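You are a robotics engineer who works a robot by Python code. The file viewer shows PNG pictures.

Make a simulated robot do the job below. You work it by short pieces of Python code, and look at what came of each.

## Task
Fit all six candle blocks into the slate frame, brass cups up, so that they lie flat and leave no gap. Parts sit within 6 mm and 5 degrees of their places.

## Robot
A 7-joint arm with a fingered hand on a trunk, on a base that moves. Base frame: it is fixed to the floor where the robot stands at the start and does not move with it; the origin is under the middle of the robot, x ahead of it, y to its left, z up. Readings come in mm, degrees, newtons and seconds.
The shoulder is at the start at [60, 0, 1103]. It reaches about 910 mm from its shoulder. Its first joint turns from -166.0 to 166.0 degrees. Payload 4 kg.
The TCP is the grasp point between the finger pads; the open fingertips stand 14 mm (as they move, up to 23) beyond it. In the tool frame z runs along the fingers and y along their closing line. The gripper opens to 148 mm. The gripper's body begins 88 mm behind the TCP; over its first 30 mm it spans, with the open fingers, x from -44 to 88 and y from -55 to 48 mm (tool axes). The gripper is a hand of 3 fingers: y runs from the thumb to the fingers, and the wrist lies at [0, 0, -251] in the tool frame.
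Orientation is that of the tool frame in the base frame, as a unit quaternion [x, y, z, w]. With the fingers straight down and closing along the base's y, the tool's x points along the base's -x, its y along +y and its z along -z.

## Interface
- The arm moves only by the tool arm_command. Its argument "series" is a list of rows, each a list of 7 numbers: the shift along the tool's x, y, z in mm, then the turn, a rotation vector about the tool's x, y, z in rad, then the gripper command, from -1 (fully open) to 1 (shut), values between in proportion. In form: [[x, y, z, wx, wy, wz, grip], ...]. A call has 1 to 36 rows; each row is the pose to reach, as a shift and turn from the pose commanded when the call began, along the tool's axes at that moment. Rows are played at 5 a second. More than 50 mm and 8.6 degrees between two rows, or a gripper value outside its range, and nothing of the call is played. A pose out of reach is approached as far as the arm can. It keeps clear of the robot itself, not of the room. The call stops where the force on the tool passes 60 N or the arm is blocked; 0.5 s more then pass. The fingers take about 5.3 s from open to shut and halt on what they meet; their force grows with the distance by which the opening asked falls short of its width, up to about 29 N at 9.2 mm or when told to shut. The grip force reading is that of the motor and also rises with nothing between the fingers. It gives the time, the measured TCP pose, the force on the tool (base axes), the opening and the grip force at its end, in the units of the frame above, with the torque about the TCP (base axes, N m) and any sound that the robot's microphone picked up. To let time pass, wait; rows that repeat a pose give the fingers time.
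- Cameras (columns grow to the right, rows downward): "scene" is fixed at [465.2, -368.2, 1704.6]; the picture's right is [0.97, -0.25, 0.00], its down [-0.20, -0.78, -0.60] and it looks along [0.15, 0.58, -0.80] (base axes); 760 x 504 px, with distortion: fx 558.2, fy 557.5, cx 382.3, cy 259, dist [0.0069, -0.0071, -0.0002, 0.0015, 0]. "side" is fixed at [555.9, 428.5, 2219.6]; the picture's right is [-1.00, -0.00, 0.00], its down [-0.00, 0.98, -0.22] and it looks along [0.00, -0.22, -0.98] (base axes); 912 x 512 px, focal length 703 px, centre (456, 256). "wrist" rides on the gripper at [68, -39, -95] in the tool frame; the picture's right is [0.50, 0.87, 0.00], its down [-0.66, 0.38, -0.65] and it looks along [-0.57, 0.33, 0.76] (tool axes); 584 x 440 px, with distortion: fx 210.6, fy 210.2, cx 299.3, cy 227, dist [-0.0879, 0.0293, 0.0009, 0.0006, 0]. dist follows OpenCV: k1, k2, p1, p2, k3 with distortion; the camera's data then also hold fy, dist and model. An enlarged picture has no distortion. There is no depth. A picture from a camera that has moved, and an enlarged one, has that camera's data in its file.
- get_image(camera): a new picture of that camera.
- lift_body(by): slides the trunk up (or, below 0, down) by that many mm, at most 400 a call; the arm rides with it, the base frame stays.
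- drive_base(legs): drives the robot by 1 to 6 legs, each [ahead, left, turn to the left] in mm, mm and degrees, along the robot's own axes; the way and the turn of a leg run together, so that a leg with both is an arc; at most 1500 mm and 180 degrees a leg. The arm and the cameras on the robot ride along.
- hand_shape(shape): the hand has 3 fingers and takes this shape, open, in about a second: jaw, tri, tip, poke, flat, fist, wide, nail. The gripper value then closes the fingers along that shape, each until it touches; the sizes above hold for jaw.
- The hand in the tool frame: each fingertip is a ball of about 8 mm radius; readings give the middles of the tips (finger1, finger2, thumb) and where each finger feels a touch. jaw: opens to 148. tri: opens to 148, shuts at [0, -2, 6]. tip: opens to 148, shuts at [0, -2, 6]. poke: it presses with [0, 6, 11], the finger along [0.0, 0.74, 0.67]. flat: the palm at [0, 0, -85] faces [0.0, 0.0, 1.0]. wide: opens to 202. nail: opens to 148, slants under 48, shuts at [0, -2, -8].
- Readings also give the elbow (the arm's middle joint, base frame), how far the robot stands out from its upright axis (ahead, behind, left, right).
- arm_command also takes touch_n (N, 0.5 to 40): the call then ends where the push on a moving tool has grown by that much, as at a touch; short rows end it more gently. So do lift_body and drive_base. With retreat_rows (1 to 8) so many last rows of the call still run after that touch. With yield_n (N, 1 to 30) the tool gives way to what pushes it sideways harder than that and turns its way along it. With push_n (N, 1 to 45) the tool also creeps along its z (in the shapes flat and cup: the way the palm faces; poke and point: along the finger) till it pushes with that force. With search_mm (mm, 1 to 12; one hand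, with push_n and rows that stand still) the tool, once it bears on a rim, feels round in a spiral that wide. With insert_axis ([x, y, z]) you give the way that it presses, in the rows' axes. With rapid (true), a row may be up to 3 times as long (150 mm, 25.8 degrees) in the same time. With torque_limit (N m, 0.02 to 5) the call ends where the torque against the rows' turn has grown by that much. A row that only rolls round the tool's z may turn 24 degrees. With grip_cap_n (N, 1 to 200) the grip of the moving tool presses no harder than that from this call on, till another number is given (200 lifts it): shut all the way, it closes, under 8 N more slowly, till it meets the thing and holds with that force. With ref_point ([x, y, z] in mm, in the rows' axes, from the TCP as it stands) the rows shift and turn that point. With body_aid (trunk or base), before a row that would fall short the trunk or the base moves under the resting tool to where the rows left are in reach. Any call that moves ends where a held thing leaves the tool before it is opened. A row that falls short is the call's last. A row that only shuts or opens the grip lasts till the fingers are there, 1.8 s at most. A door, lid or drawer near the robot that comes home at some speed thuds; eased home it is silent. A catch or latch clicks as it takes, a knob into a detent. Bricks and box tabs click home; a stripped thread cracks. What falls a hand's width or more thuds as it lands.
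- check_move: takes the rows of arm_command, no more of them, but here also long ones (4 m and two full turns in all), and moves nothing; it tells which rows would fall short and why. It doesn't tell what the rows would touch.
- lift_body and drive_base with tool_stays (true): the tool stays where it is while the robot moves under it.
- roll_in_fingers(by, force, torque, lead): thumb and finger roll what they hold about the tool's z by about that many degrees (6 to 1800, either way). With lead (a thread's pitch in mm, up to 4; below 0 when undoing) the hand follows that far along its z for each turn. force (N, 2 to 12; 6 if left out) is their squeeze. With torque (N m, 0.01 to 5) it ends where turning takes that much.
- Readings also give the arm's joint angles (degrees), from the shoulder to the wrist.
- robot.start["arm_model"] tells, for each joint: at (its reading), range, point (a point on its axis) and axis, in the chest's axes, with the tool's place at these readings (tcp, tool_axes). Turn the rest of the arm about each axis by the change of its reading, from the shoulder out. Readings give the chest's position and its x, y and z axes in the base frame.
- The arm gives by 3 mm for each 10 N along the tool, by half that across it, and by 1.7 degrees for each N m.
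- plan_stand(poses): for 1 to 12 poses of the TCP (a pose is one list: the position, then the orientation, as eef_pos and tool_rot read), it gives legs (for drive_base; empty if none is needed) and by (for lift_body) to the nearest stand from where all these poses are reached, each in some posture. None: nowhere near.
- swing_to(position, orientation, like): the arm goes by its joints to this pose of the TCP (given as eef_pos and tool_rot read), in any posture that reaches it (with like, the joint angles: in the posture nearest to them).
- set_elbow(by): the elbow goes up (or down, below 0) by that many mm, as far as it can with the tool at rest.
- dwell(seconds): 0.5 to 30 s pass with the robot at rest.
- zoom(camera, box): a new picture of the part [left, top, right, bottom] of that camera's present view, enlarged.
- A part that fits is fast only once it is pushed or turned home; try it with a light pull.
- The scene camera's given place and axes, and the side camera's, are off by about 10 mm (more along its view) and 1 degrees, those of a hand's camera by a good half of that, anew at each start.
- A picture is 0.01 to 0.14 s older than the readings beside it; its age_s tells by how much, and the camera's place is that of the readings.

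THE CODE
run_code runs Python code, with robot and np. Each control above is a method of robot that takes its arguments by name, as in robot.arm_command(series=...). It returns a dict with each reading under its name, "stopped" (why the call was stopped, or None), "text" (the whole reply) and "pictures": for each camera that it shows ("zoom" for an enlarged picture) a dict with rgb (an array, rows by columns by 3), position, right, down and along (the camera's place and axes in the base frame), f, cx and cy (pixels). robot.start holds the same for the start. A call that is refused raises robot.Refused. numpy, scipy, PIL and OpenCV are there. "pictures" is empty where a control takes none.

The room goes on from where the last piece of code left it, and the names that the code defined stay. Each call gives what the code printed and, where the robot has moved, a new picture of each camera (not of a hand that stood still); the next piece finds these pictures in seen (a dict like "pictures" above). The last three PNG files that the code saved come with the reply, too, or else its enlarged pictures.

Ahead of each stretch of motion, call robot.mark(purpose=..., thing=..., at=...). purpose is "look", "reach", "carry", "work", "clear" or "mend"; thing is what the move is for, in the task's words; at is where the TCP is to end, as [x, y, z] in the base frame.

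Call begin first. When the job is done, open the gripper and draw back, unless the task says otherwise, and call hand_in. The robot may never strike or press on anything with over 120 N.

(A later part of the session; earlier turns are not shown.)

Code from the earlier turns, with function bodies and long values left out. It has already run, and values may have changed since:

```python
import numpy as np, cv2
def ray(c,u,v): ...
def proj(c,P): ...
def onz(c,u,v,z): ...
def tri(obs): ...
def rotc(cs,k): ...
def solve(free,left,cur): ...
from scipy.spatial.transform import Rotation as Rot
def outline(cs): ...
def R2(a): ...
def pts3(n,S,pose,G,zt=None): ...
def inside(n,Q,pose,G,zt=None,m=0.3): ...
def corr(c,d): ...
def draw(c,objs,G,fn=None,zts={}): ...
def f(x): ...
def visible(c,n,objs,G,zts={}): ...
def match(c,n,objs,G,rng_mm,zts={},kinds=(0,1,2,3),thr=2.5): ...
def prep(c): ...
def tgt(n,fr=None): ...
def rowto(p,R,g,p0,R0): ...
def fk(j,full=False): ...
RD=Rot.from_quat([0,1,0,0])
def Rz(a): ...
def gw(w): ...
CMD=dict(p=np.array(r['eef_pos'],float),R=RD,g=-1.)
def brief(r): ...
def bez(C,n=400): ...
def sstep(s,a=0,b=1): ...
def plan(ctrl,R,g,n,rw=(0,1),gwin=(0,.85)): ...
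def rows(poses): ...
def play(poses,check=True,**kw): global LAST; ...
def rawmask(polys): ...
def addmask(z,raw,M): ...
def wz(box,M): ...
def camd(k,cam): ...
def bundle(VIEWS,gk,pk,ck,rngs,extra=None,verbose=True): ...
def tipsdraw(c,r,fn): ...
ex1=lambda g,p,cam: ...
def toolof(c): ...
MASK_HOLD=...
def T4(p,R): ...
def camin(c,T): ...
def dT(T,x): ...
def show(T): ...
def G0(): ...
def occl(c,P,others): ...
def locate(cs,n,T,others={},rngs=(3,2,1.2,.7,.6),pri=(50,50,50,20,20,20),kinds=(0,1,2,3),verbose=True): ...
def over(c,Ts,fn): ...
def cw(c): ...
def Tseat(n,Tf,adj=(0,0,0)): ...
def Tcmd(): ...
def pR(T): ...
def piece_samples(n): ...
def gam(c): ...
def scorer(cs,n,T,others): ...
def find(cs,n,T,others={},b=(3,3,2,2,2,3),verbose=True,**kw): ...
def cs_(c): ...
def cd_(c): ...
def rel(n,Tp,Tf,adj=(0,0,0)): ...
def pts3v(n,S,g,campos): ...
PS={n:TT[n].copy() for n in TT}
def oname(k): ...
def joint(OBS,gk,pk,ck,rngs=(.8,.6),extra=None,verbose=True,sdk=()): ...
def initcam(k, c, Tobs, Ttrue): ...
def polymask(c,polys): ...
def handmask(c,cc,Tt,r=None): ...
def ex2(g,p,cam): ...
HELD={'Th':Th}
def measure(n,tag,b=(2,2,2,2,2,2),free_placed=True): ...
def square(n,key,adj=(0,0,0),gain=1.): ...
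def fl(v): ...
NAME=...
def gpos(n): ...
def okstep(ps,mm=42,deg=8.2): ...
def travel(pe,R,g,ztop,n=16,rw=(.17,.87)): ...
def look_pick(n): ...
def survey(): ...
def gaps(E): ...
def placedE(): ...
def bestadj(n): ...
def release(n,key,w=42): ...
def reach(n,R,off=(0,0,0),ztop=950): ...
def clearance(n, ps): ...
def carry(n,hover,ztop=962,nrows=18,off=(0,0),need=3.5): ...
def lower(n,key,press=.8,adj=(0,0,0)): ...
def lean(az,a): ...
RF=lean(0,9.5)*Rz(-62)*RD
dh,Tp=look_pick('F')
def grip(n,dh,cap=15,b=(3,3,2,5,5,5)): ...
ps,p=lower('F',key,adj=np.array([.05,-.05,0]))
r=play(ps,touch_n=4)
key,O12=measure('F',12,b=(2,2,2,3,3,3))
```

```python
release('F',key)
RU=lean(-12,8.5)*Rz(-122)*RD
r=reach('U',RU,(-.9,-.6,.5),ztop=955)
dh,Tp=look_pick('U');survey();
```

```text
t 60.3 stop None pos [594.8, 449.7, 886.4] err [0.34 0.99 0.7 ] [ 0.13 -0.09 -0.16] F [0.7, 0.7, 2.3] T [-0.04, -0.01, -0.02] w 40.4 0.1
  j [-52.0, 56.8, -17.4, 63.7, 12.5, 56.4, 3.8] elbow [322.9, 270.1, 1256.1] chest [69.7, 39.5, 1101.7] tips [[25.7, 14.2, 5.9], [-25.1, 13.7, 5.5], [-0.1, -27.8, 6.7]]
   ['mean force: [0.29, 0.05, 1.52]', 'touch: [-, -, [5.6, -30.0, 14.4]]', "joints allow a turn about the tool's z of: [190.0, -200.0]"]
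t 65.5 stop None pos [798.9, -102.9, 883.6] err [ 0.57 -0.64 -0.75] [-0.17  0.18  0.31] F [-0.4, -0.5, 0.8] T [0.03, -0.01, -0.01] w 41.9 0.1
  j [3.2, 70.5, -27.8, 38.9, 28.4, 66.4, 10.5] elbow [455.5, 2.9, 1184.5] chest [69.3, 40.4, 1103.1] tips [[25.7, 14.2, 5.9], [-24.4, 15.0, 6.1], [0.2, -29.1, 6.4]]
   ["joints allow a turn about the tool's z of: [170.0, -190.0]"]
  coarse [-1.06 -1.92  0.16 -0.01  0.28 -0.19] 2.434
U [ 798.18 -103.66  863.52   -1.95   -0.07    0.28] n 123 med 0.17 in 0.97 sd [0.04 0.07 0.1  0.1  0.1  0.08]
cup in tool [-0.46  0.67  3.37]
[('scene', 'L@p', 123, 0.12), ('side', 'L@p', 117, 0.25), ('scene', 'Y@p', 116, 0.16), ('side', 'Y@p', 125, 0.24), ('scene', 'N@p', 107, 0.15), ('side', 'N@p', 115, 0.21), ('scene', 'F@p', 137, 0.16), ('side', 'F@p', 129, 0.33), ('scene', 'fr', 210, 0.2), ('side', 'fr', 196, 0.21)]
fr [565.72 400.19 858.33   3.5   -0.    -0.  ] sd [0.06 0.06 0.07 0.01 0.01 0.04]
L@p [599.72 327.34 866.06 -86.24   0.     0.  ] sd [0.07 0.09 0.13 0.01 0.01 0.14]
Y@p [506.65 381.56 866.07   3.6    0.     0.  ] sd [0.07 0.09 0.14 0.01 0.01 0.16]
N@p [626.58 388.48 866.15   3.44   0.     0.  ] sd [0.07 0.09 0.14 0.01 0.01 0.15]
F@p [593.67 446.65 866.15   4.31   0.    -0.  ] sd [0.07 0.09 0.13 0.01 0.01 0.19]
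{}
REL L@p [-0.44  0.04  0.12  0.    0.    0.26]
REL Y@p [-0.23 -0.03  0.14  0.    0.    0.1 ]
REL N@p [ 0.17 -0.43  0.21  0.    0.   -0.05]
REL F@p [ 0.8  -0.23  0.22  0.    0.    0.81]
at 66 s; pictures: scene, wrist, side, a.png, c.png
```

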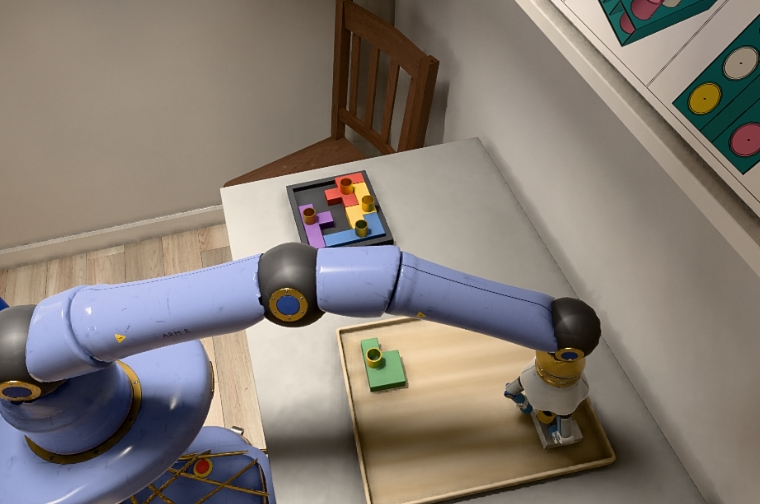

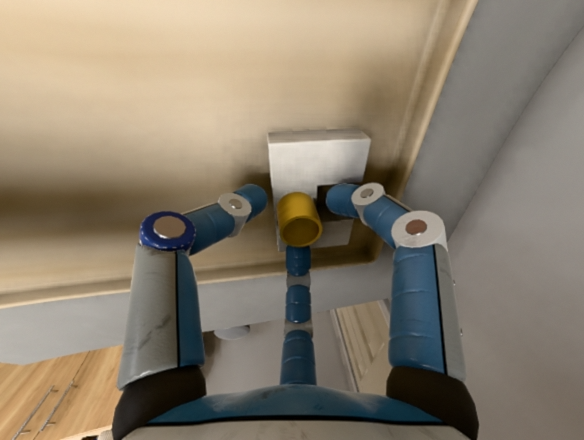

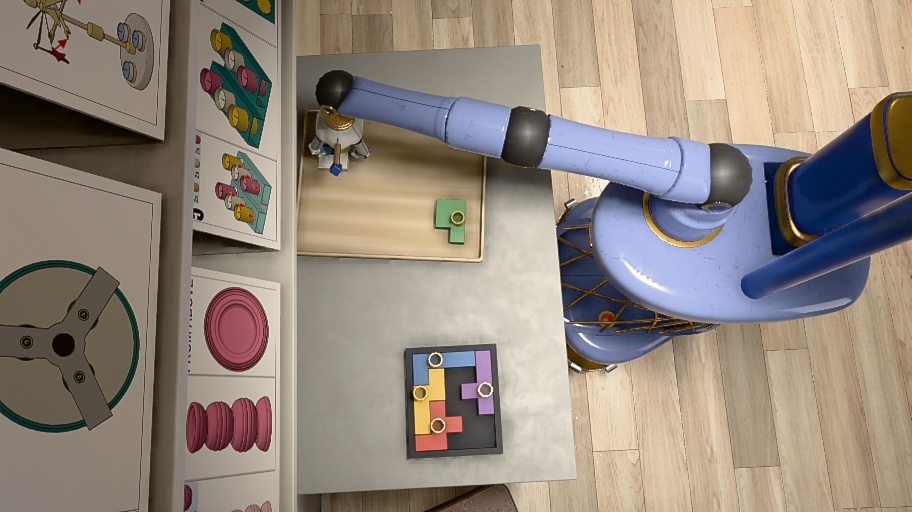

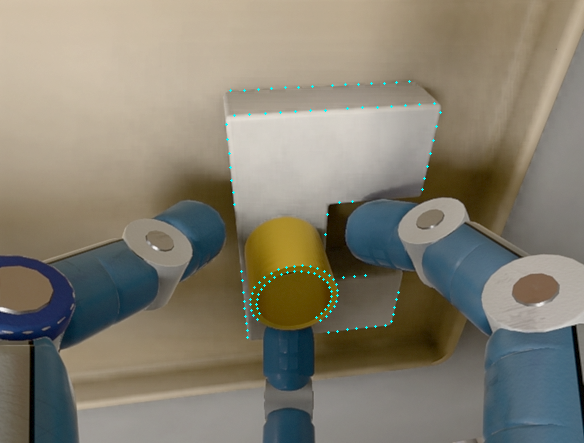

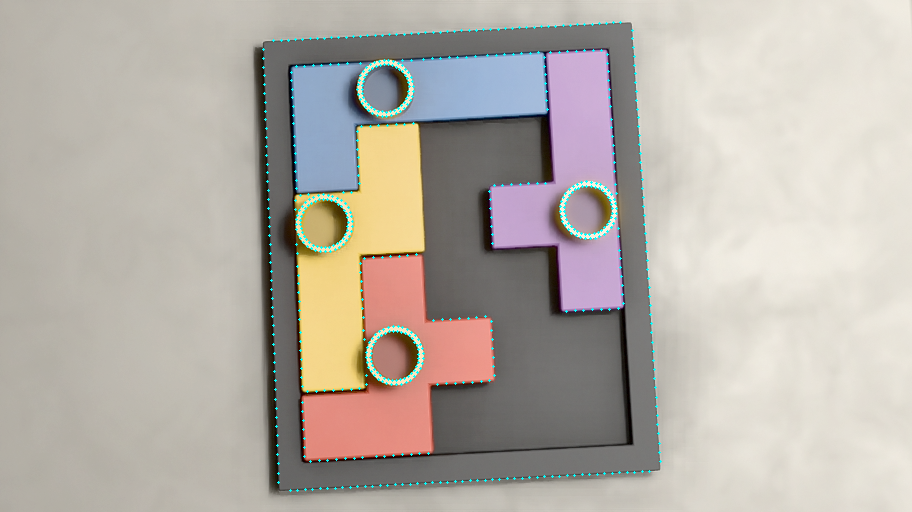

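```python
r=grip('U',np.array([.4,1.,0]))
assert r['gripper_force']>10 and 24<r['width']<33 and HELD['tilt']<3.5
def rows(poses):
    out=[];prev=np.zeros(3)
    for p,R,g in poses:
        row=rowto(p,R,g,CMD['p'],CMD['R']);v=np.array(row[3:6]);a=np.linalg.norm(v)
        if a>1:
            v2=v*(a-2*np.pi)/a
            if np.linalg.norm(v2-prev)<np.linalg.norm(v-prev): v=v2
        row[3:6]=fl(v);prev=v;out.append(row)
    return out
HELD['adj']=bestadj('U')
p,R=pR(Tseat('U',PS['fr'],HELD['adj'])@np.linalg.inv(HELD['Th']));print(p,(R*RD.inv()).as_euler('zyx',degrees=True))
base=travel(p+[0,0,27],CMD['R'],1.,975,36)
e0=(CMD['R']*RD.inv()).as_euler('zyx',degrees=True);e1=(R*RD.inv()).as_euler('zyx',degrees=True);print(e0,e1)
v=np.r_[np.zeros(3),.15,.4,.65,.88,np.ones(22),.88,.65,.4,.15,np.zeros(3)];s=np.cumsum(v)/v.sum()
ps=[]
for i,((q,_,g),a) in enumerate(zip(base,s)):
    b=sstep((i+1)/36,.25,.88)
    ps.append((q,Rot.from_euler('zyx',np.r_[e0[0]+(e1[0]-e0[0])*a,e0[1:]+(e1[1:]-e0[1:])*b],degrees=True)*RD,g))
cl=clearance('U',ps);ck=robot.check_move(series=rows(ps))['text'];print(okstep(ps),cl,ck)
assert okstep(ps) and cl[0]>6.5 and ck.startswith('every row')
robot.mark(purpose='carry',thing=NAME['U'],at=fl(p));r=play(ps)
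key,O13=measure('U',13,b=(3,3,3,6,6,5))
```

```text
t 67.1 stop None pos [798.4, -101.8, 884.0] err [-0.98  0.65 -0.35] [-0.17  0.18  0.31] F [0.5, -1.0, 0.0] T [-0.02, -0.01, -0.03] w 29.2 14.7
  j [3.4, 70.9, -27.8, 37.8, 28.4, 67.0, 10.7] elbow [457.0, 5.5, 1183.6] chest [69.3, 40.4, 1103.2] tips [[14.0, 8.8, 2.9], [-14.3, 8.8, 3.1], [0.2, -19.6, 4.4]]
   ['mean force: [0.09, 0.05, 0.02]', 'touch: [[9.6, 4.9, 3.1], [-10.4, 4.3, 2.7], [-0.1, -14.2, 3.9]]', "joints allow a turn about the tool's z of: [170.0, -190.0]"]
  coarse [-0.34  0.83  0.78  0.11 -1.58 -2.37] 2.499
U [ 797.84 -102.96  864.15   -4.39   -0.02   -1.33] n 133 med 0.22 in 0.98 sd [0.05 0.07 0.1  0.1  0.11 0.09]
cup in tool [-0.94 -1.72  3.37]
adj [ 0.06 -0.29 -0.15] least gap 0.78
[565.18 384.76 886.01] [65.92  7.09  0.87]
[-122.13   -8.31   -1.78] [65.92  7.09  0.87]
True (np.float64(8.0), 'F', 'block', 35) every row is in reach
fingertips at the last pose, as now bent (base frame): [[551.0, 376.0, 911.0], [562.0, 401.0, 910.0], [582.0, 377.0, 907.0]]
t 74.7 stop None pos [565.4, 386.1, 911.3] err [ 0.22  1.34 -1.71] [ 0.22  0.06 -0.36] F [0.1, -0.1, -0.9] T [-0.02, -0.01, 0.01] w 28.9 14.7
  j [-29.7, 50.2, 11.3, 70.6, -3.9, 64.8, -116.5] elbow [371.5, 184.5, 1291.8] chest [69.3, 40.6, 1103.6] tips [[14.1, 6.9, 2.9], [-14.4, 8.6, 3.1], [-0.2, -19.0, 4.7]]
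   ['touch: [[10.0, 4.5, 2.9], [-11.6, 3.4, 3.6], [0.0, -14.7, 5.2]]', "joints allow a turn about the tool's z of: [320.0, -80.0]"]
  coarse [ 0.29  0.12 -0.5   1.8   1.6   0.01] 2.871
U [ 567.26  385.28  891.11 -176.96    1.82    1.54] n 127 med 0.17 in 0.98 sd [0.05 0.06 0.1  0.1  0.11 0.08]
  coarse [-0.49  1.67 -1.28 -0.04 -0.2  -0.09] 3.053
fr [565.22 401.88 857.09   3.42  -0.08  -0.18] n 207 med 0.08 in 0.98 sd [0.09 0.02 0.06 0.04 0.09 0.02]
wrist rel [ 1.14 -1.77 26.39  1.99  1.61 -0.35]
[('w_13', 'U@13', 128, 0.2), ('scene', 'U@13', 72, 0.17), ('side', 'U@13', 9, 0.93), ('w_13', 'L@p', 106, 0.24), ('w_13', 'L@p', 20, 0.29), ('w_13', 'L@p', 68, 0.27), ('scene', 'L@p', 126, 0.15), ('side', 'L@p', 5, 0.88), ('w_13', 'Y@p', 54, 0.16), ('w_13', 'Y@p', 42, 0.24), ('scene', 'Y@p', 103, 0.12), ('side', 'Y@p', 95, 0.3), ('w_13', 'N@p', 47, 0.23), ('w_13', 'N@p', 49, 0.22), ('scene', 'N@p', 40, 0.08), ('side', 'N@p', 20, 0.24), ('w_13', 'F@p', 78, 0.37), ('scene', 'F@p', 9, 0.22), ('side', 'F@p', 107, 0.34), ('w_13', 'fr', 64, 0.15), ('w_13', 'fr', 49, 0.18), ('w_13', 'fr', 108, 0.31), ('scene', 'fr', 249, 0.17), ('side', 'fr', 133, 0.22)]
U@13 [ 567.73  383.55  892.15 -176.91    1.84    1.72] sd [0.12 0.17 0.24 0.22 0.22 0.17]
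fr [565.7  400.23 858.26   3.46  -0.    -0.  ] sd [0.09 0.1  0.14 0.01 0.01 0.06]
L@p [599.73 327.43 866.07 -86.14   0.    -0.  ] sd [0.11 0.13 0.19 0.01 0.01 0.15]
Y@p [506.66 381.65 866.01   3.42  -0.     0.  ] sd [0.11 0.14 0.18 0.01 0.01 0.18]
N@p [626.63 388.65 865.96   3.46  -0.    -0.  ] sd [0.13 0.2  0.23 0.01 0.01 0.23]
F@p [593.66 446.61 866.01   4.22  -0.    -0.  ] sd [0.15 0.15 0.23 0.01 0.01 0.3 ]
{'w_13': array([-0.42, -0.66, -1.87, -0.03,  0.08,  0.02])}
REL L@p [-0.36  0.11  0.21  0.    0.    0.4 ]
REL Y@p [-0.19 -0.02  0.15  0.    0.   -0.04]
REL N@p [ 0.25 -0.28  0.1   0.    0.   -0.01]
REL F@p [ 0.78 -0.29  0.14  0.    0.    0.76]
REL U@13 [ 1.01 -1.81 26.29  1.93  1.61 -0.35]
at 75 s; pictures: scene, wrist, side, a.png, b.png, c.png
```

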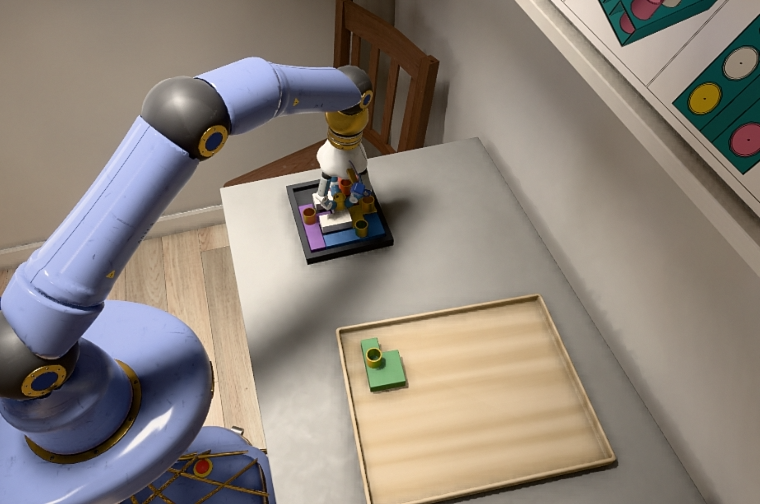

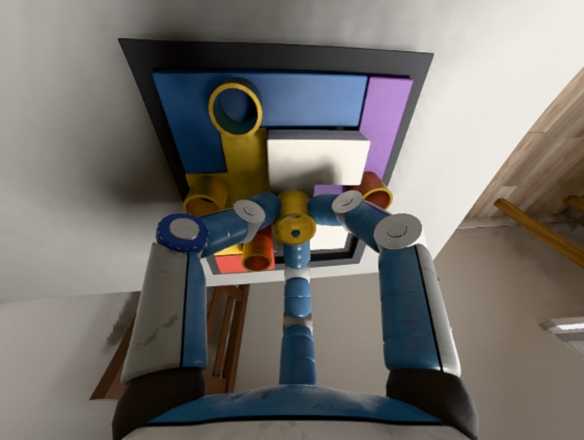

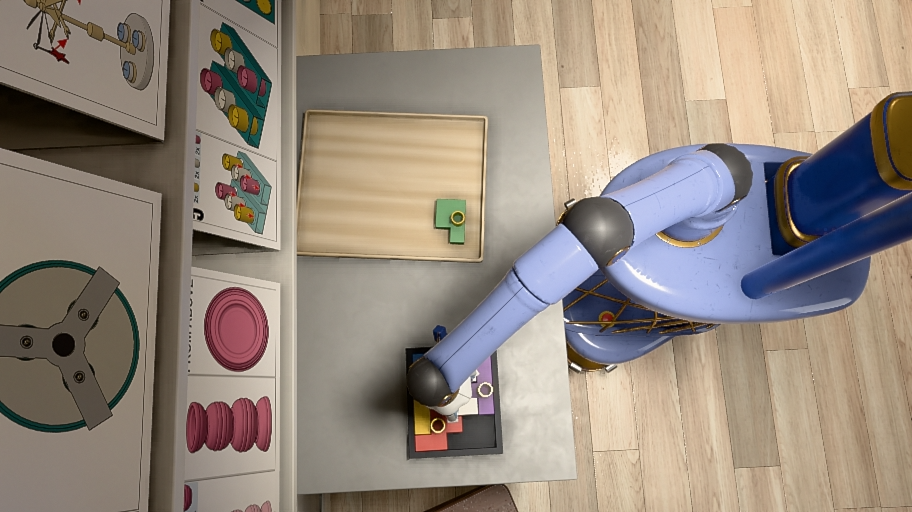

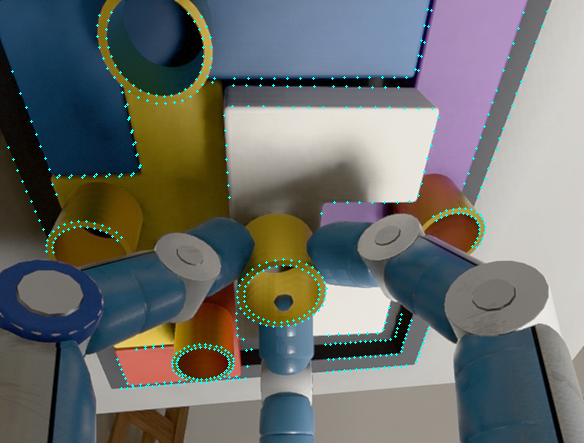

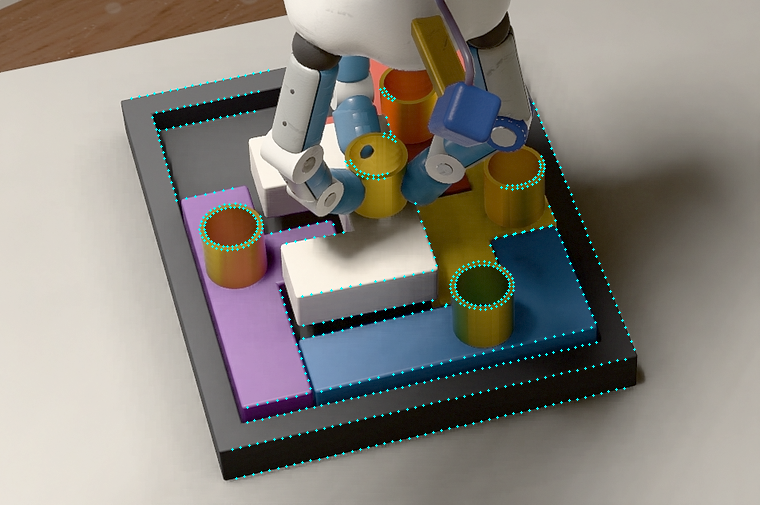

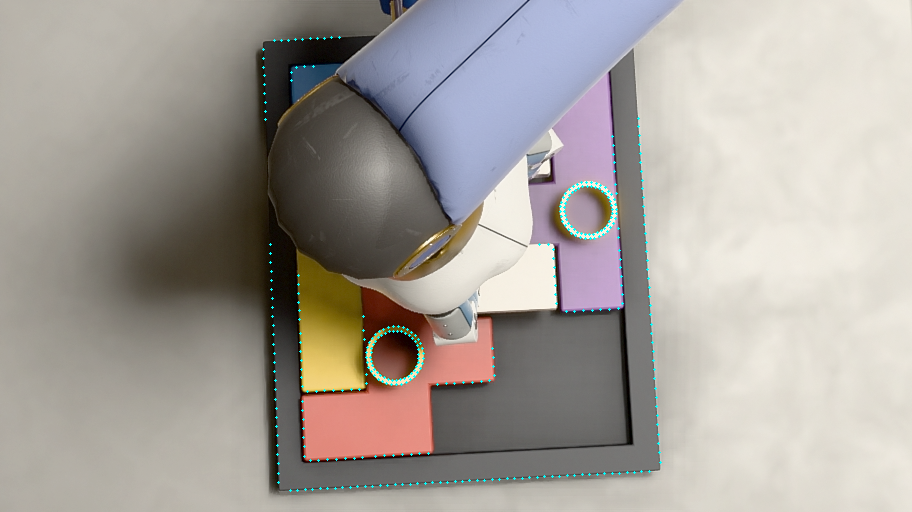

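```python
HELD['adj']=bestadj('U')
ps,p=lower('U',key,press=-21.8,adj=HELD['adj']+[.15,0,0])
robot.mark(purpose='carry',thing=NAME['U'],at=fl(p-[0,0,22]))
r=play(ps,touch_n=4)
key,O14=measure('U',14,b=(2,2,2,3,3,3))
```

```text
adj [ 0.11 -0.32 -0.14] least gap 0.79
goal [563.71 386.85 908.39] from [565.18 384.76 913.01]
t 75.6 stop None pos [563.1, 387.1, 908.3] err [-0.61  0.25 -0.09] [ 0.09  0.21 -0.11] F [0.2, -0.1, -0.9] T [0.0, 0.0, 0.0] w 29.0 15.6
  j [-31.6, 50.2, 10.2, 71.0, -5.7, 64.2, -114.8] elbow [365.3, 191.8, 1291.9] chest [69.4, 40.4, 1103.6] tips [[14.1, 6.9, 2.9], [-14.7, 6.7, 3.3], [-0.2, -19.0, 4.7]]
   ['touch: [[9.6, 3.6, 3.4], [-11.3, 3.2, 1.9], [0.3, -14.8, 4.6]]', "joints allow a turn about the tool's z of: [320.0, -80.0]"]
  coarse [ 0.16  0.02  0.09  0.04  0.13 -0.83] 2.87
U [ 566.3   386.68  887.88 -177.18   -0.13    0.28] n 135 med 0.17 in 0.99 sd [0.05 0.06 0.1  0.09 0.11 0.09]
  coarse [ 0.2   2.11 -0.29 -0.06  0.04 -0.02] 3.148
fr [565.73 402.34 858.03   3.48  -0.04  -0.05] n 217 med 0.07 in 0.98 sd [0.09 0.02 0.05 0.04 0.09 0.02]
wrist rel [-0.36 -0.73 22.24 -0.07  0.33 -0.66]
[('w_14', 'U@14', 134, 0.22), ('scene', 'U@14', 73, 0.41), ('side', 'U@14', 13, 0.85), ('w_14', 'L@p', 100, 0.27), ('w_14', 'L@p', 16, 0.26), ('w_14', 'L@p', 62, 0.25), ('scene', 'L@p', 129, 0.18), ('side', 'L@p', 16, 0.57), ('w_14', 'Y@p', 50, 0.2), ('w_14', 'Y@p', 40, 0.17), ('scene', 'Y@p', 89, 0.12), ('side', 'Y@p', 62, 0.38), ('w_14', 'N@p', 46, 0.22), ('w_14', 'N@p', 52, 0.16), ('scene', 'N@p', 51, 0.13), ('side', 'N@p', 19, 0.35), ('w_14', 'F@p', 79, 0.39), ('side', 'F@p', 92, 0.3), ('w_14', 'fr', 58, 0.12), ('w_14', 'fr', 49, 0.06), ('w_14', 'fr', 115, 0.23), ('scene', 'fr', 251, 0.19), ('side', 'fr', 143, 0.23)]
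U@14 [ 566.29  384.61  888.08 -177.19   -0.22    0.5 ] sd [0.12 0.17 0.24 0.2  0.23 0.18]
fr [565.7  400.27 858.26   3.46  -0.    -0.  ] sd [0.09 0.1  0.14 0.01 0.01 0.06]
L@p [599.77 327.48 866.07 -86.15   0.    -0.  ] sd [0.11 0.13 0.19 0.01 0.01 0.15]
Y@p [506.63 381.71 866.     3.35  -0.     0.  ] sd [0.12 0.16 0.19 0.01 0.01 0.18]
N@p [626.7  388.72 865.91   3.49  -0.    -0.  ] sd [0.13 0.2  0.23 0.01 0.01 0.23]
F@p [593.63 446.64 866.     4.15  -0.    -0.  ] sd [0.16 0.16 0.24 0.01 0.01 0.3 ]
{'w_14': array([ 0.05, -1.31, -1.33,  0.07,  0.05,  0.07])}
REL L@p [-0.33  0.11  0.21  0.    0.    0.39]
REL Y@p [-0.22  0.01  0.14  0.    0.   -0.11]
REL N@p [ 0.32 -0.25  0.05  0.    0.    0.02]
REL F@p [ 0.75 -0.31  0.14  0.    0.    0.69]
REL U@14 [-0.36 -0.71 22.22 -0.19  0.51 -0.65]
at 76 s; pictures: scene, wrist, side, a.png, b.png, c.png
```

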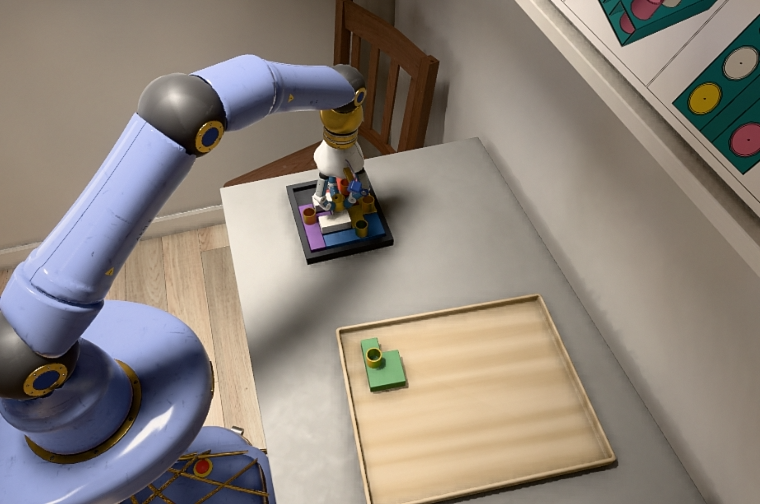

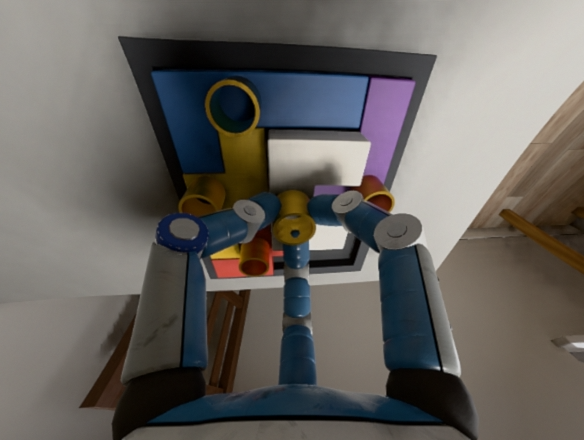

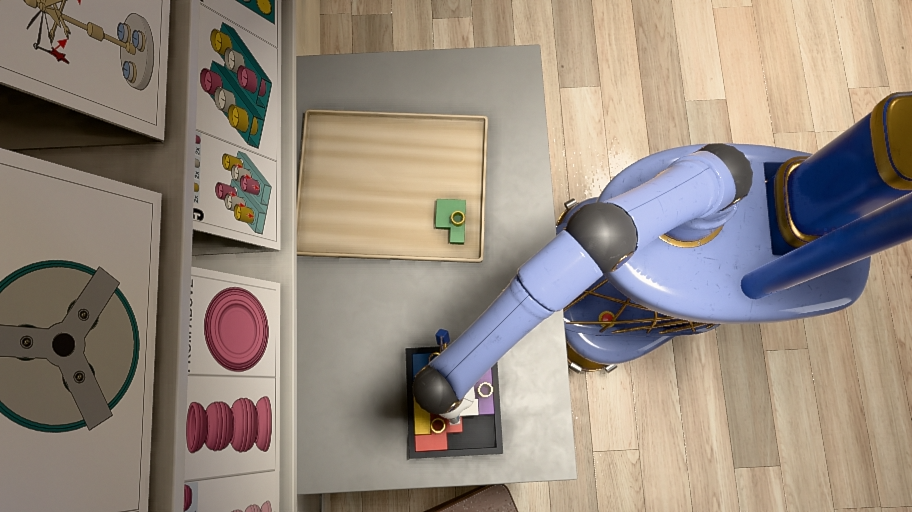

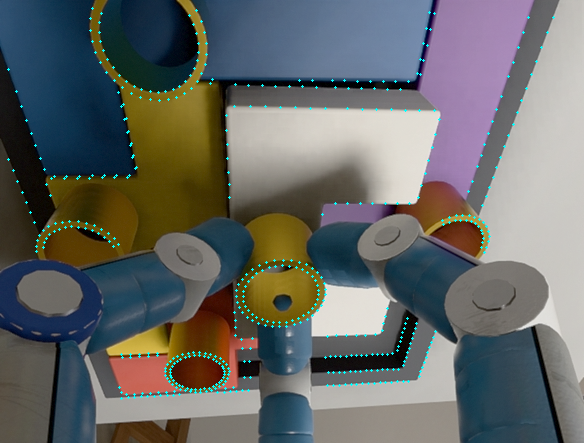

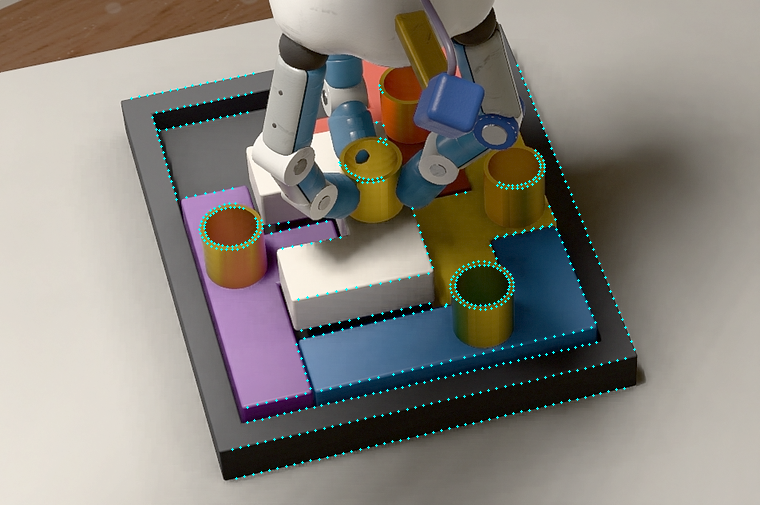

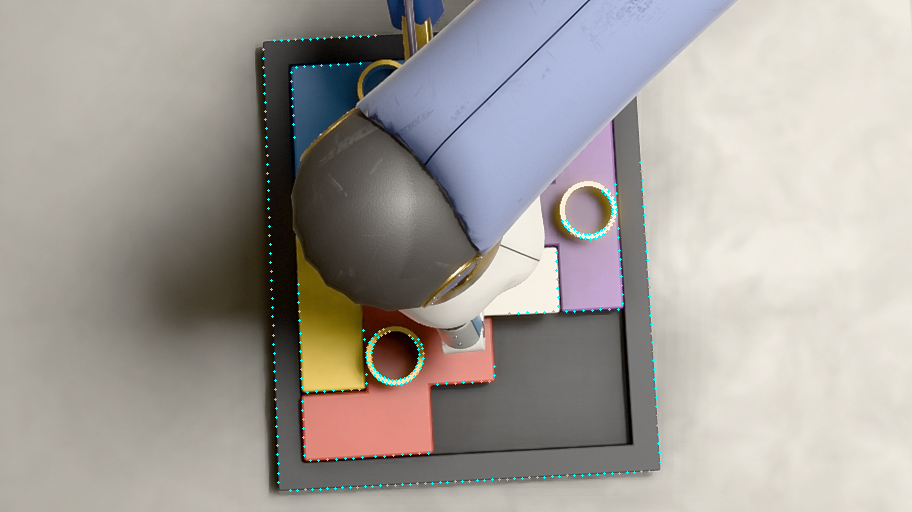

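```python
ps,p=lower('U',key,press=.6,adj=np.array([.2,-.3,0.]))
robot.mark(purpose='carry',thing=NAME['U'],at=fl(p))
r=play(ps,touch_n=4)
key,O15=measure('U',15,b=(2,2,2,4,4,3))
```

```text
goal [564.04 387.18 885.55] from [563.71 386.85 908.39]
t 78.3 stop stopped in row 9: the force on the tool changed by as much as was asked; the commanded pose now lies on the row's line, as far along as the tool got pos [563.8, 388.3, 886.2] err [-0.24  1.12  0.65] [-0.3   0.18 -0.18] F [-1.1, -1.2, 2.0] T [0.0, -0.04, 0.01] w 28.6 14.7
  j [-32.9, 51.9, 8.5, 71.8, -5.0, 61.3, -115.6] elbow [369.9, 199.4, 1282.3] chest [70.1, 39.9, 1104.1] tips [[14.1, 6.9, 2.9], [-13.5, 6.3, 3.4], [-0.2, -19.0, 4.7]]
   ['touch: [[10.0, 4.3, 3.4], [-10.9, 3.2, 4.5], [-0.2, -14.8, 4.9]]', "joints allow a turn about the tool's z of: [320.0, -80.0]", "stopped in row 9: the force on the tool changed by as much as was asked; the commanded pose now lies on the row's line, as far along as the tool got"]
  coarse [-0.11  0.    0.06  0.23  0.24  0.06] 2.684
U [ 565.23  387.33  865.37 -176.67    0.13    0.14] n 122 med 0.19 in 0.98 sd [0.05 0.08 0.1  0.11 0.11 0.09]
  coarse [-0.9   1.7  -1.16 -0.05  0.28 -0.07] 3.19
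fr [564.63 401.97 857.2    3.42   0.02   0.2 ] n 206 med 0.06 in 0.98 sd [0.12 0.02 0.06 0.04 0.11 0.02]
wrist rel [-0.3   0.32  0.58  0.11 -0.07 -0.09]
[('w_15', 'U@15', 121, 0.22), ('scene', 'U@15', 56, 0.18), ('side', 'U@15', 11, 0.3), ('w_15', 'L@p', 105, 0.15), ('w_15', 'L@p', 20, 0.18), ('w_15', 'L@p', 76, 0.16), ('scene', 'L@p', 133, 0.16), ('side', 'L@p', 34, 0.33), ('w_15', 'Y@p', 37, 0.31), ('w_15', 'Y@p', 34, 0.48), ('scene', 'Y@p', 80, 0.25), ('side', 'Y@p', 53, 0.33), ('w_15', 'N@p', 16, 0.15), ('w_15', 'N@p', 22, 0.23), ('scene', 'N@p', 40, 0.26), ('side', 'N@p', 21, 0.18), ('w_15', 'F@p', 82, 0.51), ('side', 'F@p', 94, 0.31), ('w_15', 'fr', 54, 0.09), ('w_15', 'fr', 49, 0.11), ('w_15', 'fr', 106, 0.2), ('scene', 'fr', 261, 0.19), ('side', 'fr', 143, 0.2)]
U@15 [ 566.41  385.79  866.12 -176.68    0.14    0.25] sd [0.12 0.24 0.28 0.22 0.23 0.18]
fr [565.69 400.3  858.18   3.45  -0.    -0.  ] sd [0.08 0.1  0.14 0.01 0.01 0.06]
L@p [599.71 327.41 866.07 -86.26   0.     0.  ] sd [0.1  0.12 0.18 0.01 0.01 0.13]
Y@p [506.58 381.63 865.95   3.34   0.     0.  ] sd [0.14 0.19 0.2  0.01 0.01 0.2 ]
N@p [626.77 388.63 865.85   3.48   0.    -0.  ] sd [0.14 0.25 0.24 0.01 0.01 0.22]
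F@p [593.63 446.66 865.93   4.1   -0.    -0.  ] sd [0.16 0.15 0.23 0.01 0.01 0.31]
{'w_15': array([-0.95, -0.51, -1.81,  0.1 , -0.01, -0.03])}
REL L@p [-0.36  0.03  0.28  0.    0.    0.28]
REL Y@p [-0.26 -0.11  0.16  0.    0.   -0.12]
REL N@p [ 0.39 -0.36  0.06  0.    0.    0.03]
REL F@p [ 0.75 -0.31  0.15  0.    0.    0.65]
REL U@15 [-0.16  0.44  0.34  0.15  0.24 -0.13]
at 78 s; pictures: scene, wrist, side, a.png, b.png, c.png
```

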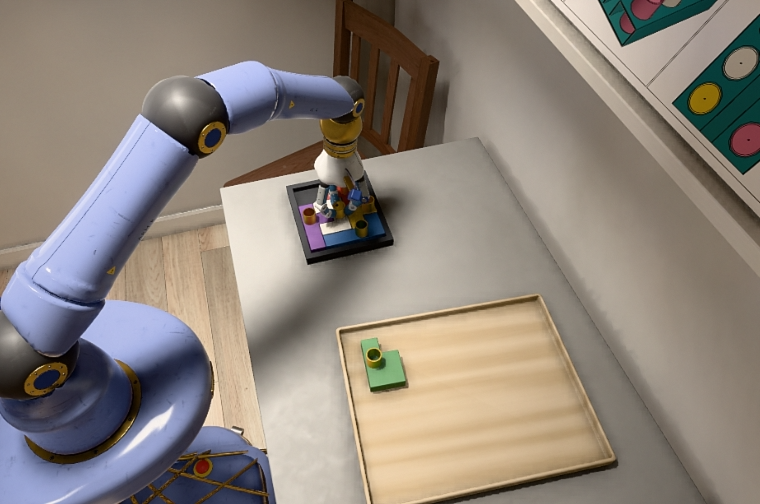

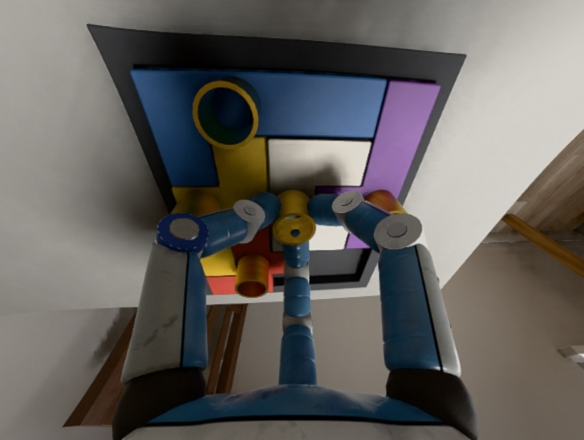

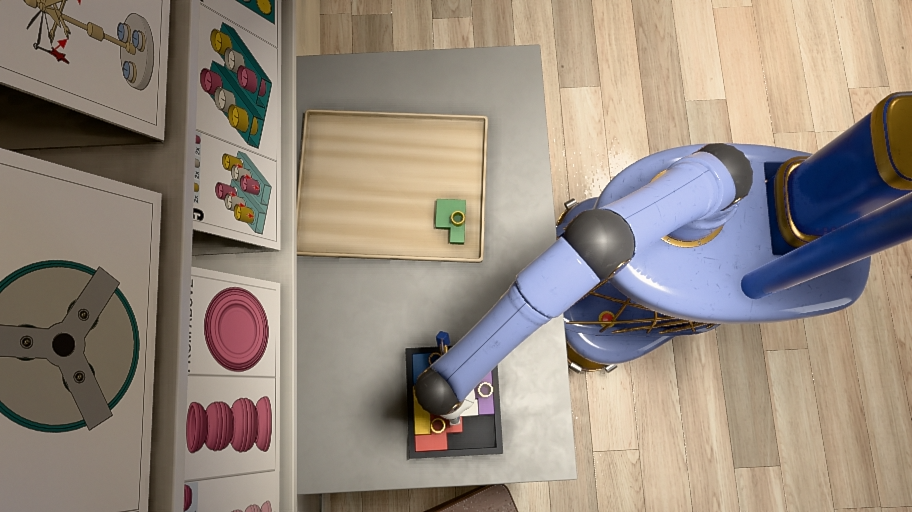

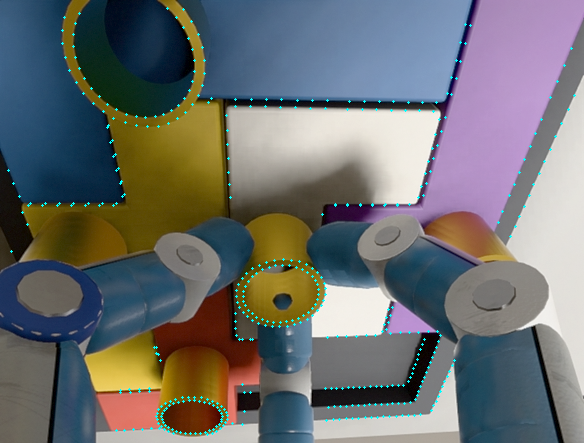

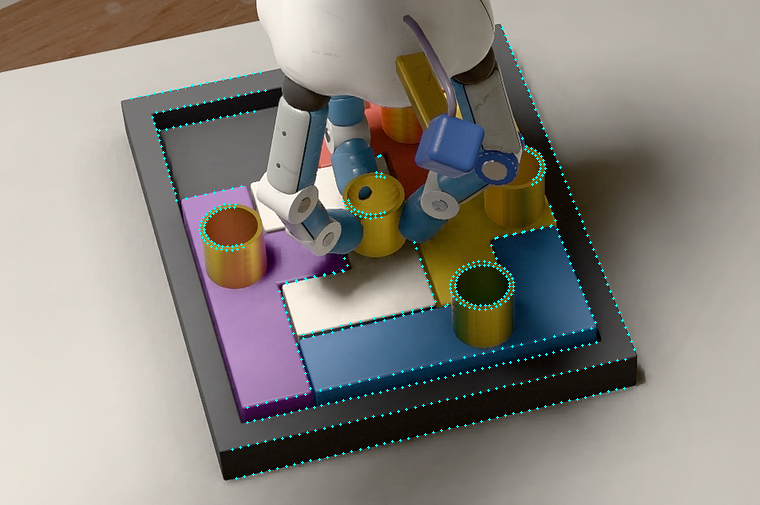

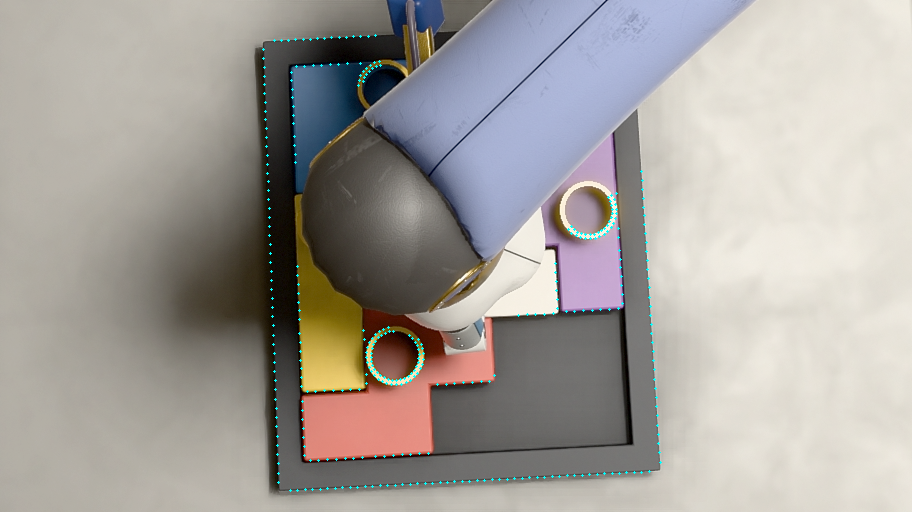

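```python
CMD['p']=np.r_[ps[-1][0][:2],885.9];CMD['R']=ps[-1][1]
release('U',key,w=41)
r=reach('P',Rz(55)*RD,(0,.5,.5),ztop=955)
dh,Tp=look_pick('P');survey();
```

```text
t 79.8 stop None pos [564.3, 389.6, 885.4] err [ 0.26  2.42 -0.5 ] [-0.3   0.18 -0.18] F [1.1, -1.1, -0.1] T [-0.01, 0.0, -0.02] w 41.1 0.0
  j [-32.9, 52.0, 8.5, 71.7, -5.0, 61.3, -115.6] elbow [369.9, 199.4, 1282.3] chest [70.2, 40.1, 1104.1] tips [[23.8, 14.2, 6.5], [-24.7, 13.5, 5.6], [0.2, -27.6, 6.0]]
   ['mean force: [0.2, -0.09, 0.56]', "joints allow a turn about the tool's z of: [320.0, -80.0]"]
t 83.5 stop None pos [560.7, 50.9, 884.8] err [ 0.31 -0.18  0.45] [0.15 0.21 0.28] F [0.4, -0.2, -0.3] T [-0.01, 0.01, -0.03] w 43.1 0.1
  j [1.3, 31.7, 3.4, 111.2, -2.6, 37.4, -141.6] elbow [335.6, 38.8, 1370.8] chest [70.2, 40.0, 1104.1] tips [[25.7, 14.6, 5.5], [-24.9, 14.0, 5.7], [-0.3, -28.9, 5.5]]
   ["joints allow a turn about the tool's z of: [360.0, -80.0]"]
  coarse [-1.43  0.69  1.27  0.04  0.47  0.12] 2.36
P [558.97  51.4  864.46  -1.67   0.05   0.44] n 103 med 0.19 in 0.9 sd [0.06 0.07 0.14 0.14 0.14 0.11]
cup in tool [-0.2   0.38  5.01]
[('scene', 'L@p', 20, 0.43), ('side', 'L@p', 117, 0.25), ('side', 'Y@p', 118, 0.28), ('scene', 'N@p', 105, 0.16), ('side', 'N@p', 115, 0.21), ('scene', 'F@p', 125, 0.14), ('side', 'F@p', 128, 0.34), ('scene', 'U@p', 30, 0.14), ('side', 'U@p', 146, 0.32), ('scene', 'fr', 117, 0.17), ('side', 'fr', 196, 0.2)]
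fr [565.73 400.22 858.24   3.47  -0.    -0.  ] sd [0.06 0.06 0.07 0.01 0.01 0.05]
L@p [599.71 327.32 865.91 -86.23   0.     0.  ] sd [0.09 0.1  0.25 0.01 0.01 0.18]
Y@p [506.68 381.48 865.84   3.56   0.     0.  ] sd [0.1  0.11 0.31 0.01 0.01 0.2 ]
N@p [626.59 388.49 866.12   3.45   0.     0.  ] sd [0.07 0.09 0.14 0.01 0.01 0.15]
F@p [593.65 446.7  866.15   4.25   0.    -0.  ] sd [0.07 0.09 0.13 0.01 0.01 0.2 ]
U@p [ 566.48  385.68  866.12 -176.56   -0.      0.  ] sd [0.08 0.09 0.2  0.01 0.01 0.19]
{}
REL L@p [-0.44  0.01  0.06  0.    0.    0.3 ]
REL Y@p [-0.22 -0.15 -0.01  0.    0.    0.09]
REL N@p [ 0.17 -0.42  0.28  0.    0.   -0.02]
REL F@p [ 0.75 -0.2   0.31  0.    0.    0.78]
REL U@p [-0.14  0.41  0.28  0.    0.   -0.03]
at 84 s; pictures: scene, wrist, side, a.png, c.png
```

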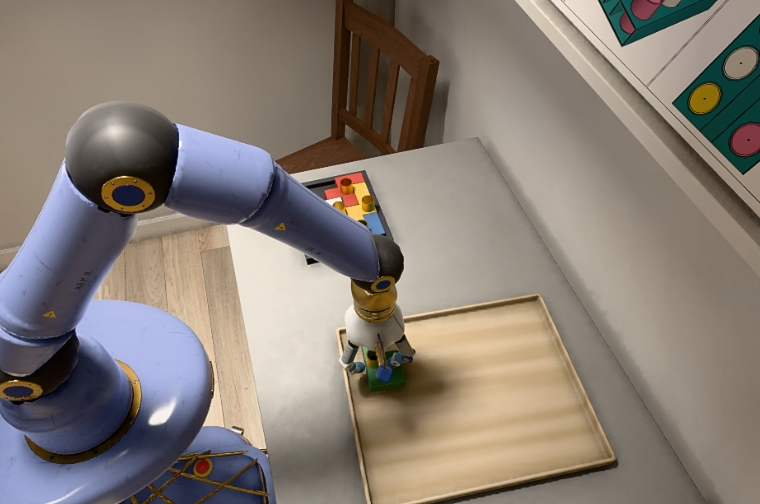

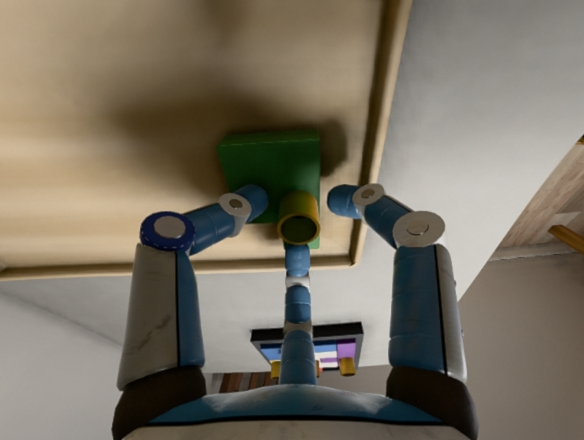

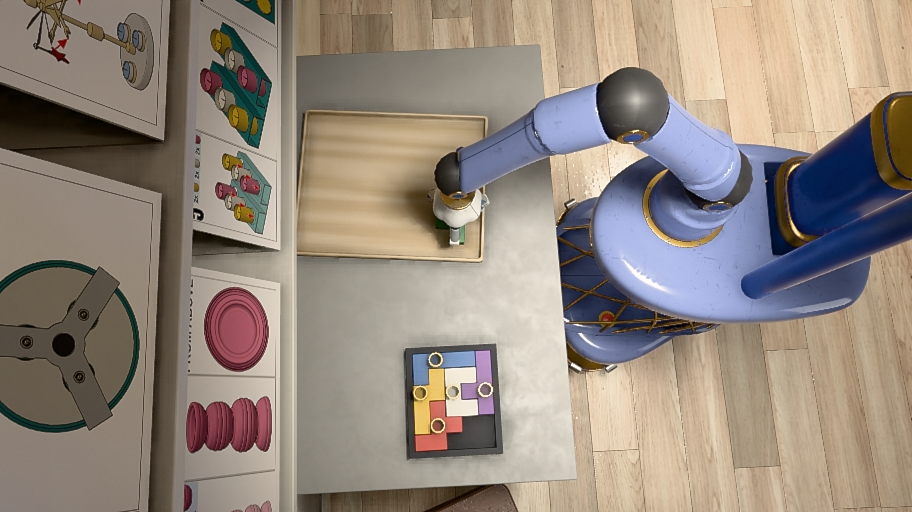

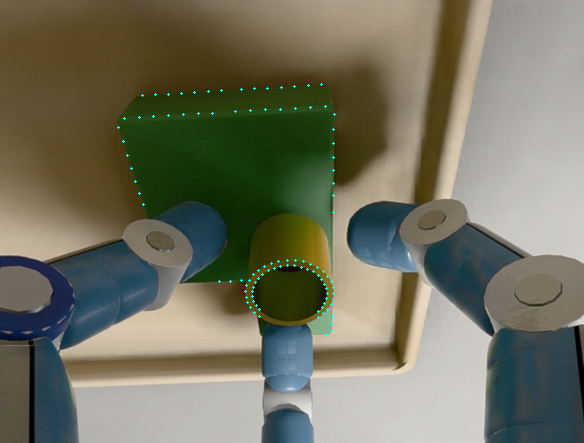

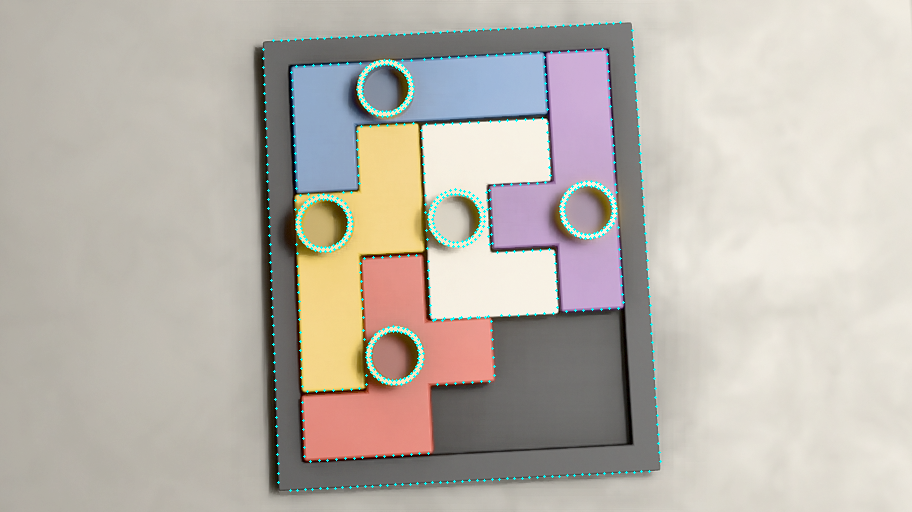

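```python
r=grip('P',np.array([.6,.8,0]))
assert r['gripper_force']>10 and 24<r['width']<33 and HELD['tilt']<3.5
r=carry('P',26,ztop=975,need=6.5)
key,O16=measure('P',16,b=(3,3,3,4,4,4))
```

```text
t 84.8 stop None pos [559.6, 51.1, 884.6] err [0.21 0.06 0.25] [0.15 0.21 0.28] F [0.4, -0.4, -0.8] T [-0.01, -0.01, 0.02] w 30.6 14.6
  j [1.4, 31.5, 3.4, 111.5, -2.6, 37.3, -141.6] elbow [335.8, 38.1, 1369.1] chest [70.2, 40.0, 1104.1] tips [[15.3, 8.7, 3.4], [-14.2, 7.6, 3.0], [0.1, -19.0, 4.2]]
   ['mean force: [0.17, 0.06, -0.06]', 'touch: [[9.5, 6.4, 3.2], [-9.8, 5.0, 2.5], [1.2, -14.1, 3.7]]', "joints allow a turn about the tool's z of: [360.0, -80.0]"]
  coarse [ 1.1  -1.53 -1.26  0.1  -0.05 -0.59] 2.43
P [560.07  49.91 863.14  -2.15   0.2    0.35] n 123 med 0.2 in 0.93 sd [0.04 0.06 0.11 0.14 0.12 0.09]
cup in tool [-0.29 -1.71  5.42]
adj [0.21 0.06 0.03] least gap 1.02
[532.11 474.82 887.76] [-29.11   0.05  -0.14]
ztop 975 (np.float64(6.9), 'F', 'block', 21)
t 89.7 stop None pos [533.0, 474.6, 912.7] err [ 0.89 -0.22 -1.06] [-0.16  0.15  0.26] F [0.1, -0.8, -0.6] T [0.0, 0.0, 0.0] w 30.5 15.0
  j [-51.1, 52.9, -7.3, 64.5, 6.5, 63.3, -17.4] elbow [316.1, 264.2, 1279.6] chest [71.0, 40.1, 1103.8] tips [[15.2, 8.3, 2.1], [-14.2, 7.6, 3.0], [0.1, -19.0, 4.2]]
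   ['touch: [[10.2, 5.1, 3.0], [-10.0, 5.2, 3.7], [0.9, -14.0, 4.5]]', "joints allow a turn about the tool's z of: [210.0, -180.0]"]
  coarse [-0.17  0.17 -0.04  1.09 -0.03 -0.52] 2.778
P [530.65 473.57 892.04 -86.87   0.88   0.07] n 120 med 0.12 in 0.99 sd [0.06 0.04 0.11 0.12 0.14 0.09]
  coarse [ 0.07  0.2   0.66 -0.   -0.08 -0.06] 2.693
fr [565.88 400.49 858.69   3.41  -0.13  -0.03] n 197 med 0.22 in 0.99 sd [0.05 0.07 0.15 0.1  0.08 0.04]
wrist rel [-0.86  0.14 25.93  1.01  0.04 -0.28]
[('w_16', 'P@16', 121, 0.17), ('scene', 'P@16', 68, 0.32), ('w_16', 'L@p', 31, 0.28), ('w_16', 'L@p', 71, 0.32), ('scene', 'L@p', 133, 0.16), ('side', 'L@p', 117, 0.34), ('w_16', 'Y@p', 117, 0.27), ('w_16', 'Y@p', 106, 0.3), ('scene', 'Y@p', 121, 0.14), ('side', 'Y@p', 76, 0.35), ('w_16', 'N@p', 40, 0.49), ('scene', 'N@p', 108, 0.17), ('side', 'N@p', 115, 0.22), ('w_16', 'F@p', 75, 0.33), ('scene', 'F@p', 127, 0.16), ('side', 'F@p', 109, 0.33), ('w_16', 'U@p', 35, 0.21), ('w_16', 'U@p', 35, 0.12), ('scene', 'U@p', 123, 0.2), ('side', 'U@p', 133, 0.2), ('w_16', 'fr', 79, 0.33), ('w_16', 'fr', 35, 0.33), ('w_16', 'fr', 83, 0.32), ('scene', 'fr', 220, 0.09), ('side', 'fr', 130, 0.18)]
P@16 [530.55 473.21 891.23 -86.93   0.75   0.23] sd [0.15 0.15 0.21 0.24 0.25 0.19]
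fr [565.66 400.2  858.41   3.45   0.    -0.  ] sd [0.09 0.09 0.12 0.01 0.01 0.06]
L@p [599.73 327.27 866.19 -86.15  -0.     0.  ] sd [0.11 0.12 0.15 0.01 0.01 0.19]
Y@p [506.68 381.58 866.08   3.45  -0.     0.  ] sd [0.1  0.12 0.14 0.01 0.01 0.17]
N@p [626.59 388.5  866.11   3.45   0.     0.  ] sd [0.11 0.13 0.18 0.01 0.01 0.21]
F@p [593.67 446.73 866.15   4.26   0.    -0.  ] sd [0.12 0.13 0.17 0.01 0.01 0.27]
U@p [ 566.46  385.62  866.26 -176.58   -0.      0.  ] sd [0.1  0.11 0.15 0.01 0.01 0.22]
{'w_16': array([-0.23, -0.51,  0.45,  0.02, -0.02,  0.01])}
REL L@p [-0.32 -0.02  0.18 -0.    0.    0.4 ]
REL Y@p [-0.13 -0.06  0.07 -0.    0.   -0.01]
REL N@p [ 0.25 -0.38  0.1  -0.    0.   -0.  ]
REL F@p [ 0.82 -0.14  0.14 -0.    0.    0.8 ]
REL U@p [-0.08  0.37  0.25 -0.    0.   -0.04]
REL P@16 [-0.72  0.16 25.22  0.76  0.19 -0.39]
at 90 s; pictures: scene, wrist, side, a.png, b.png, c.png
```

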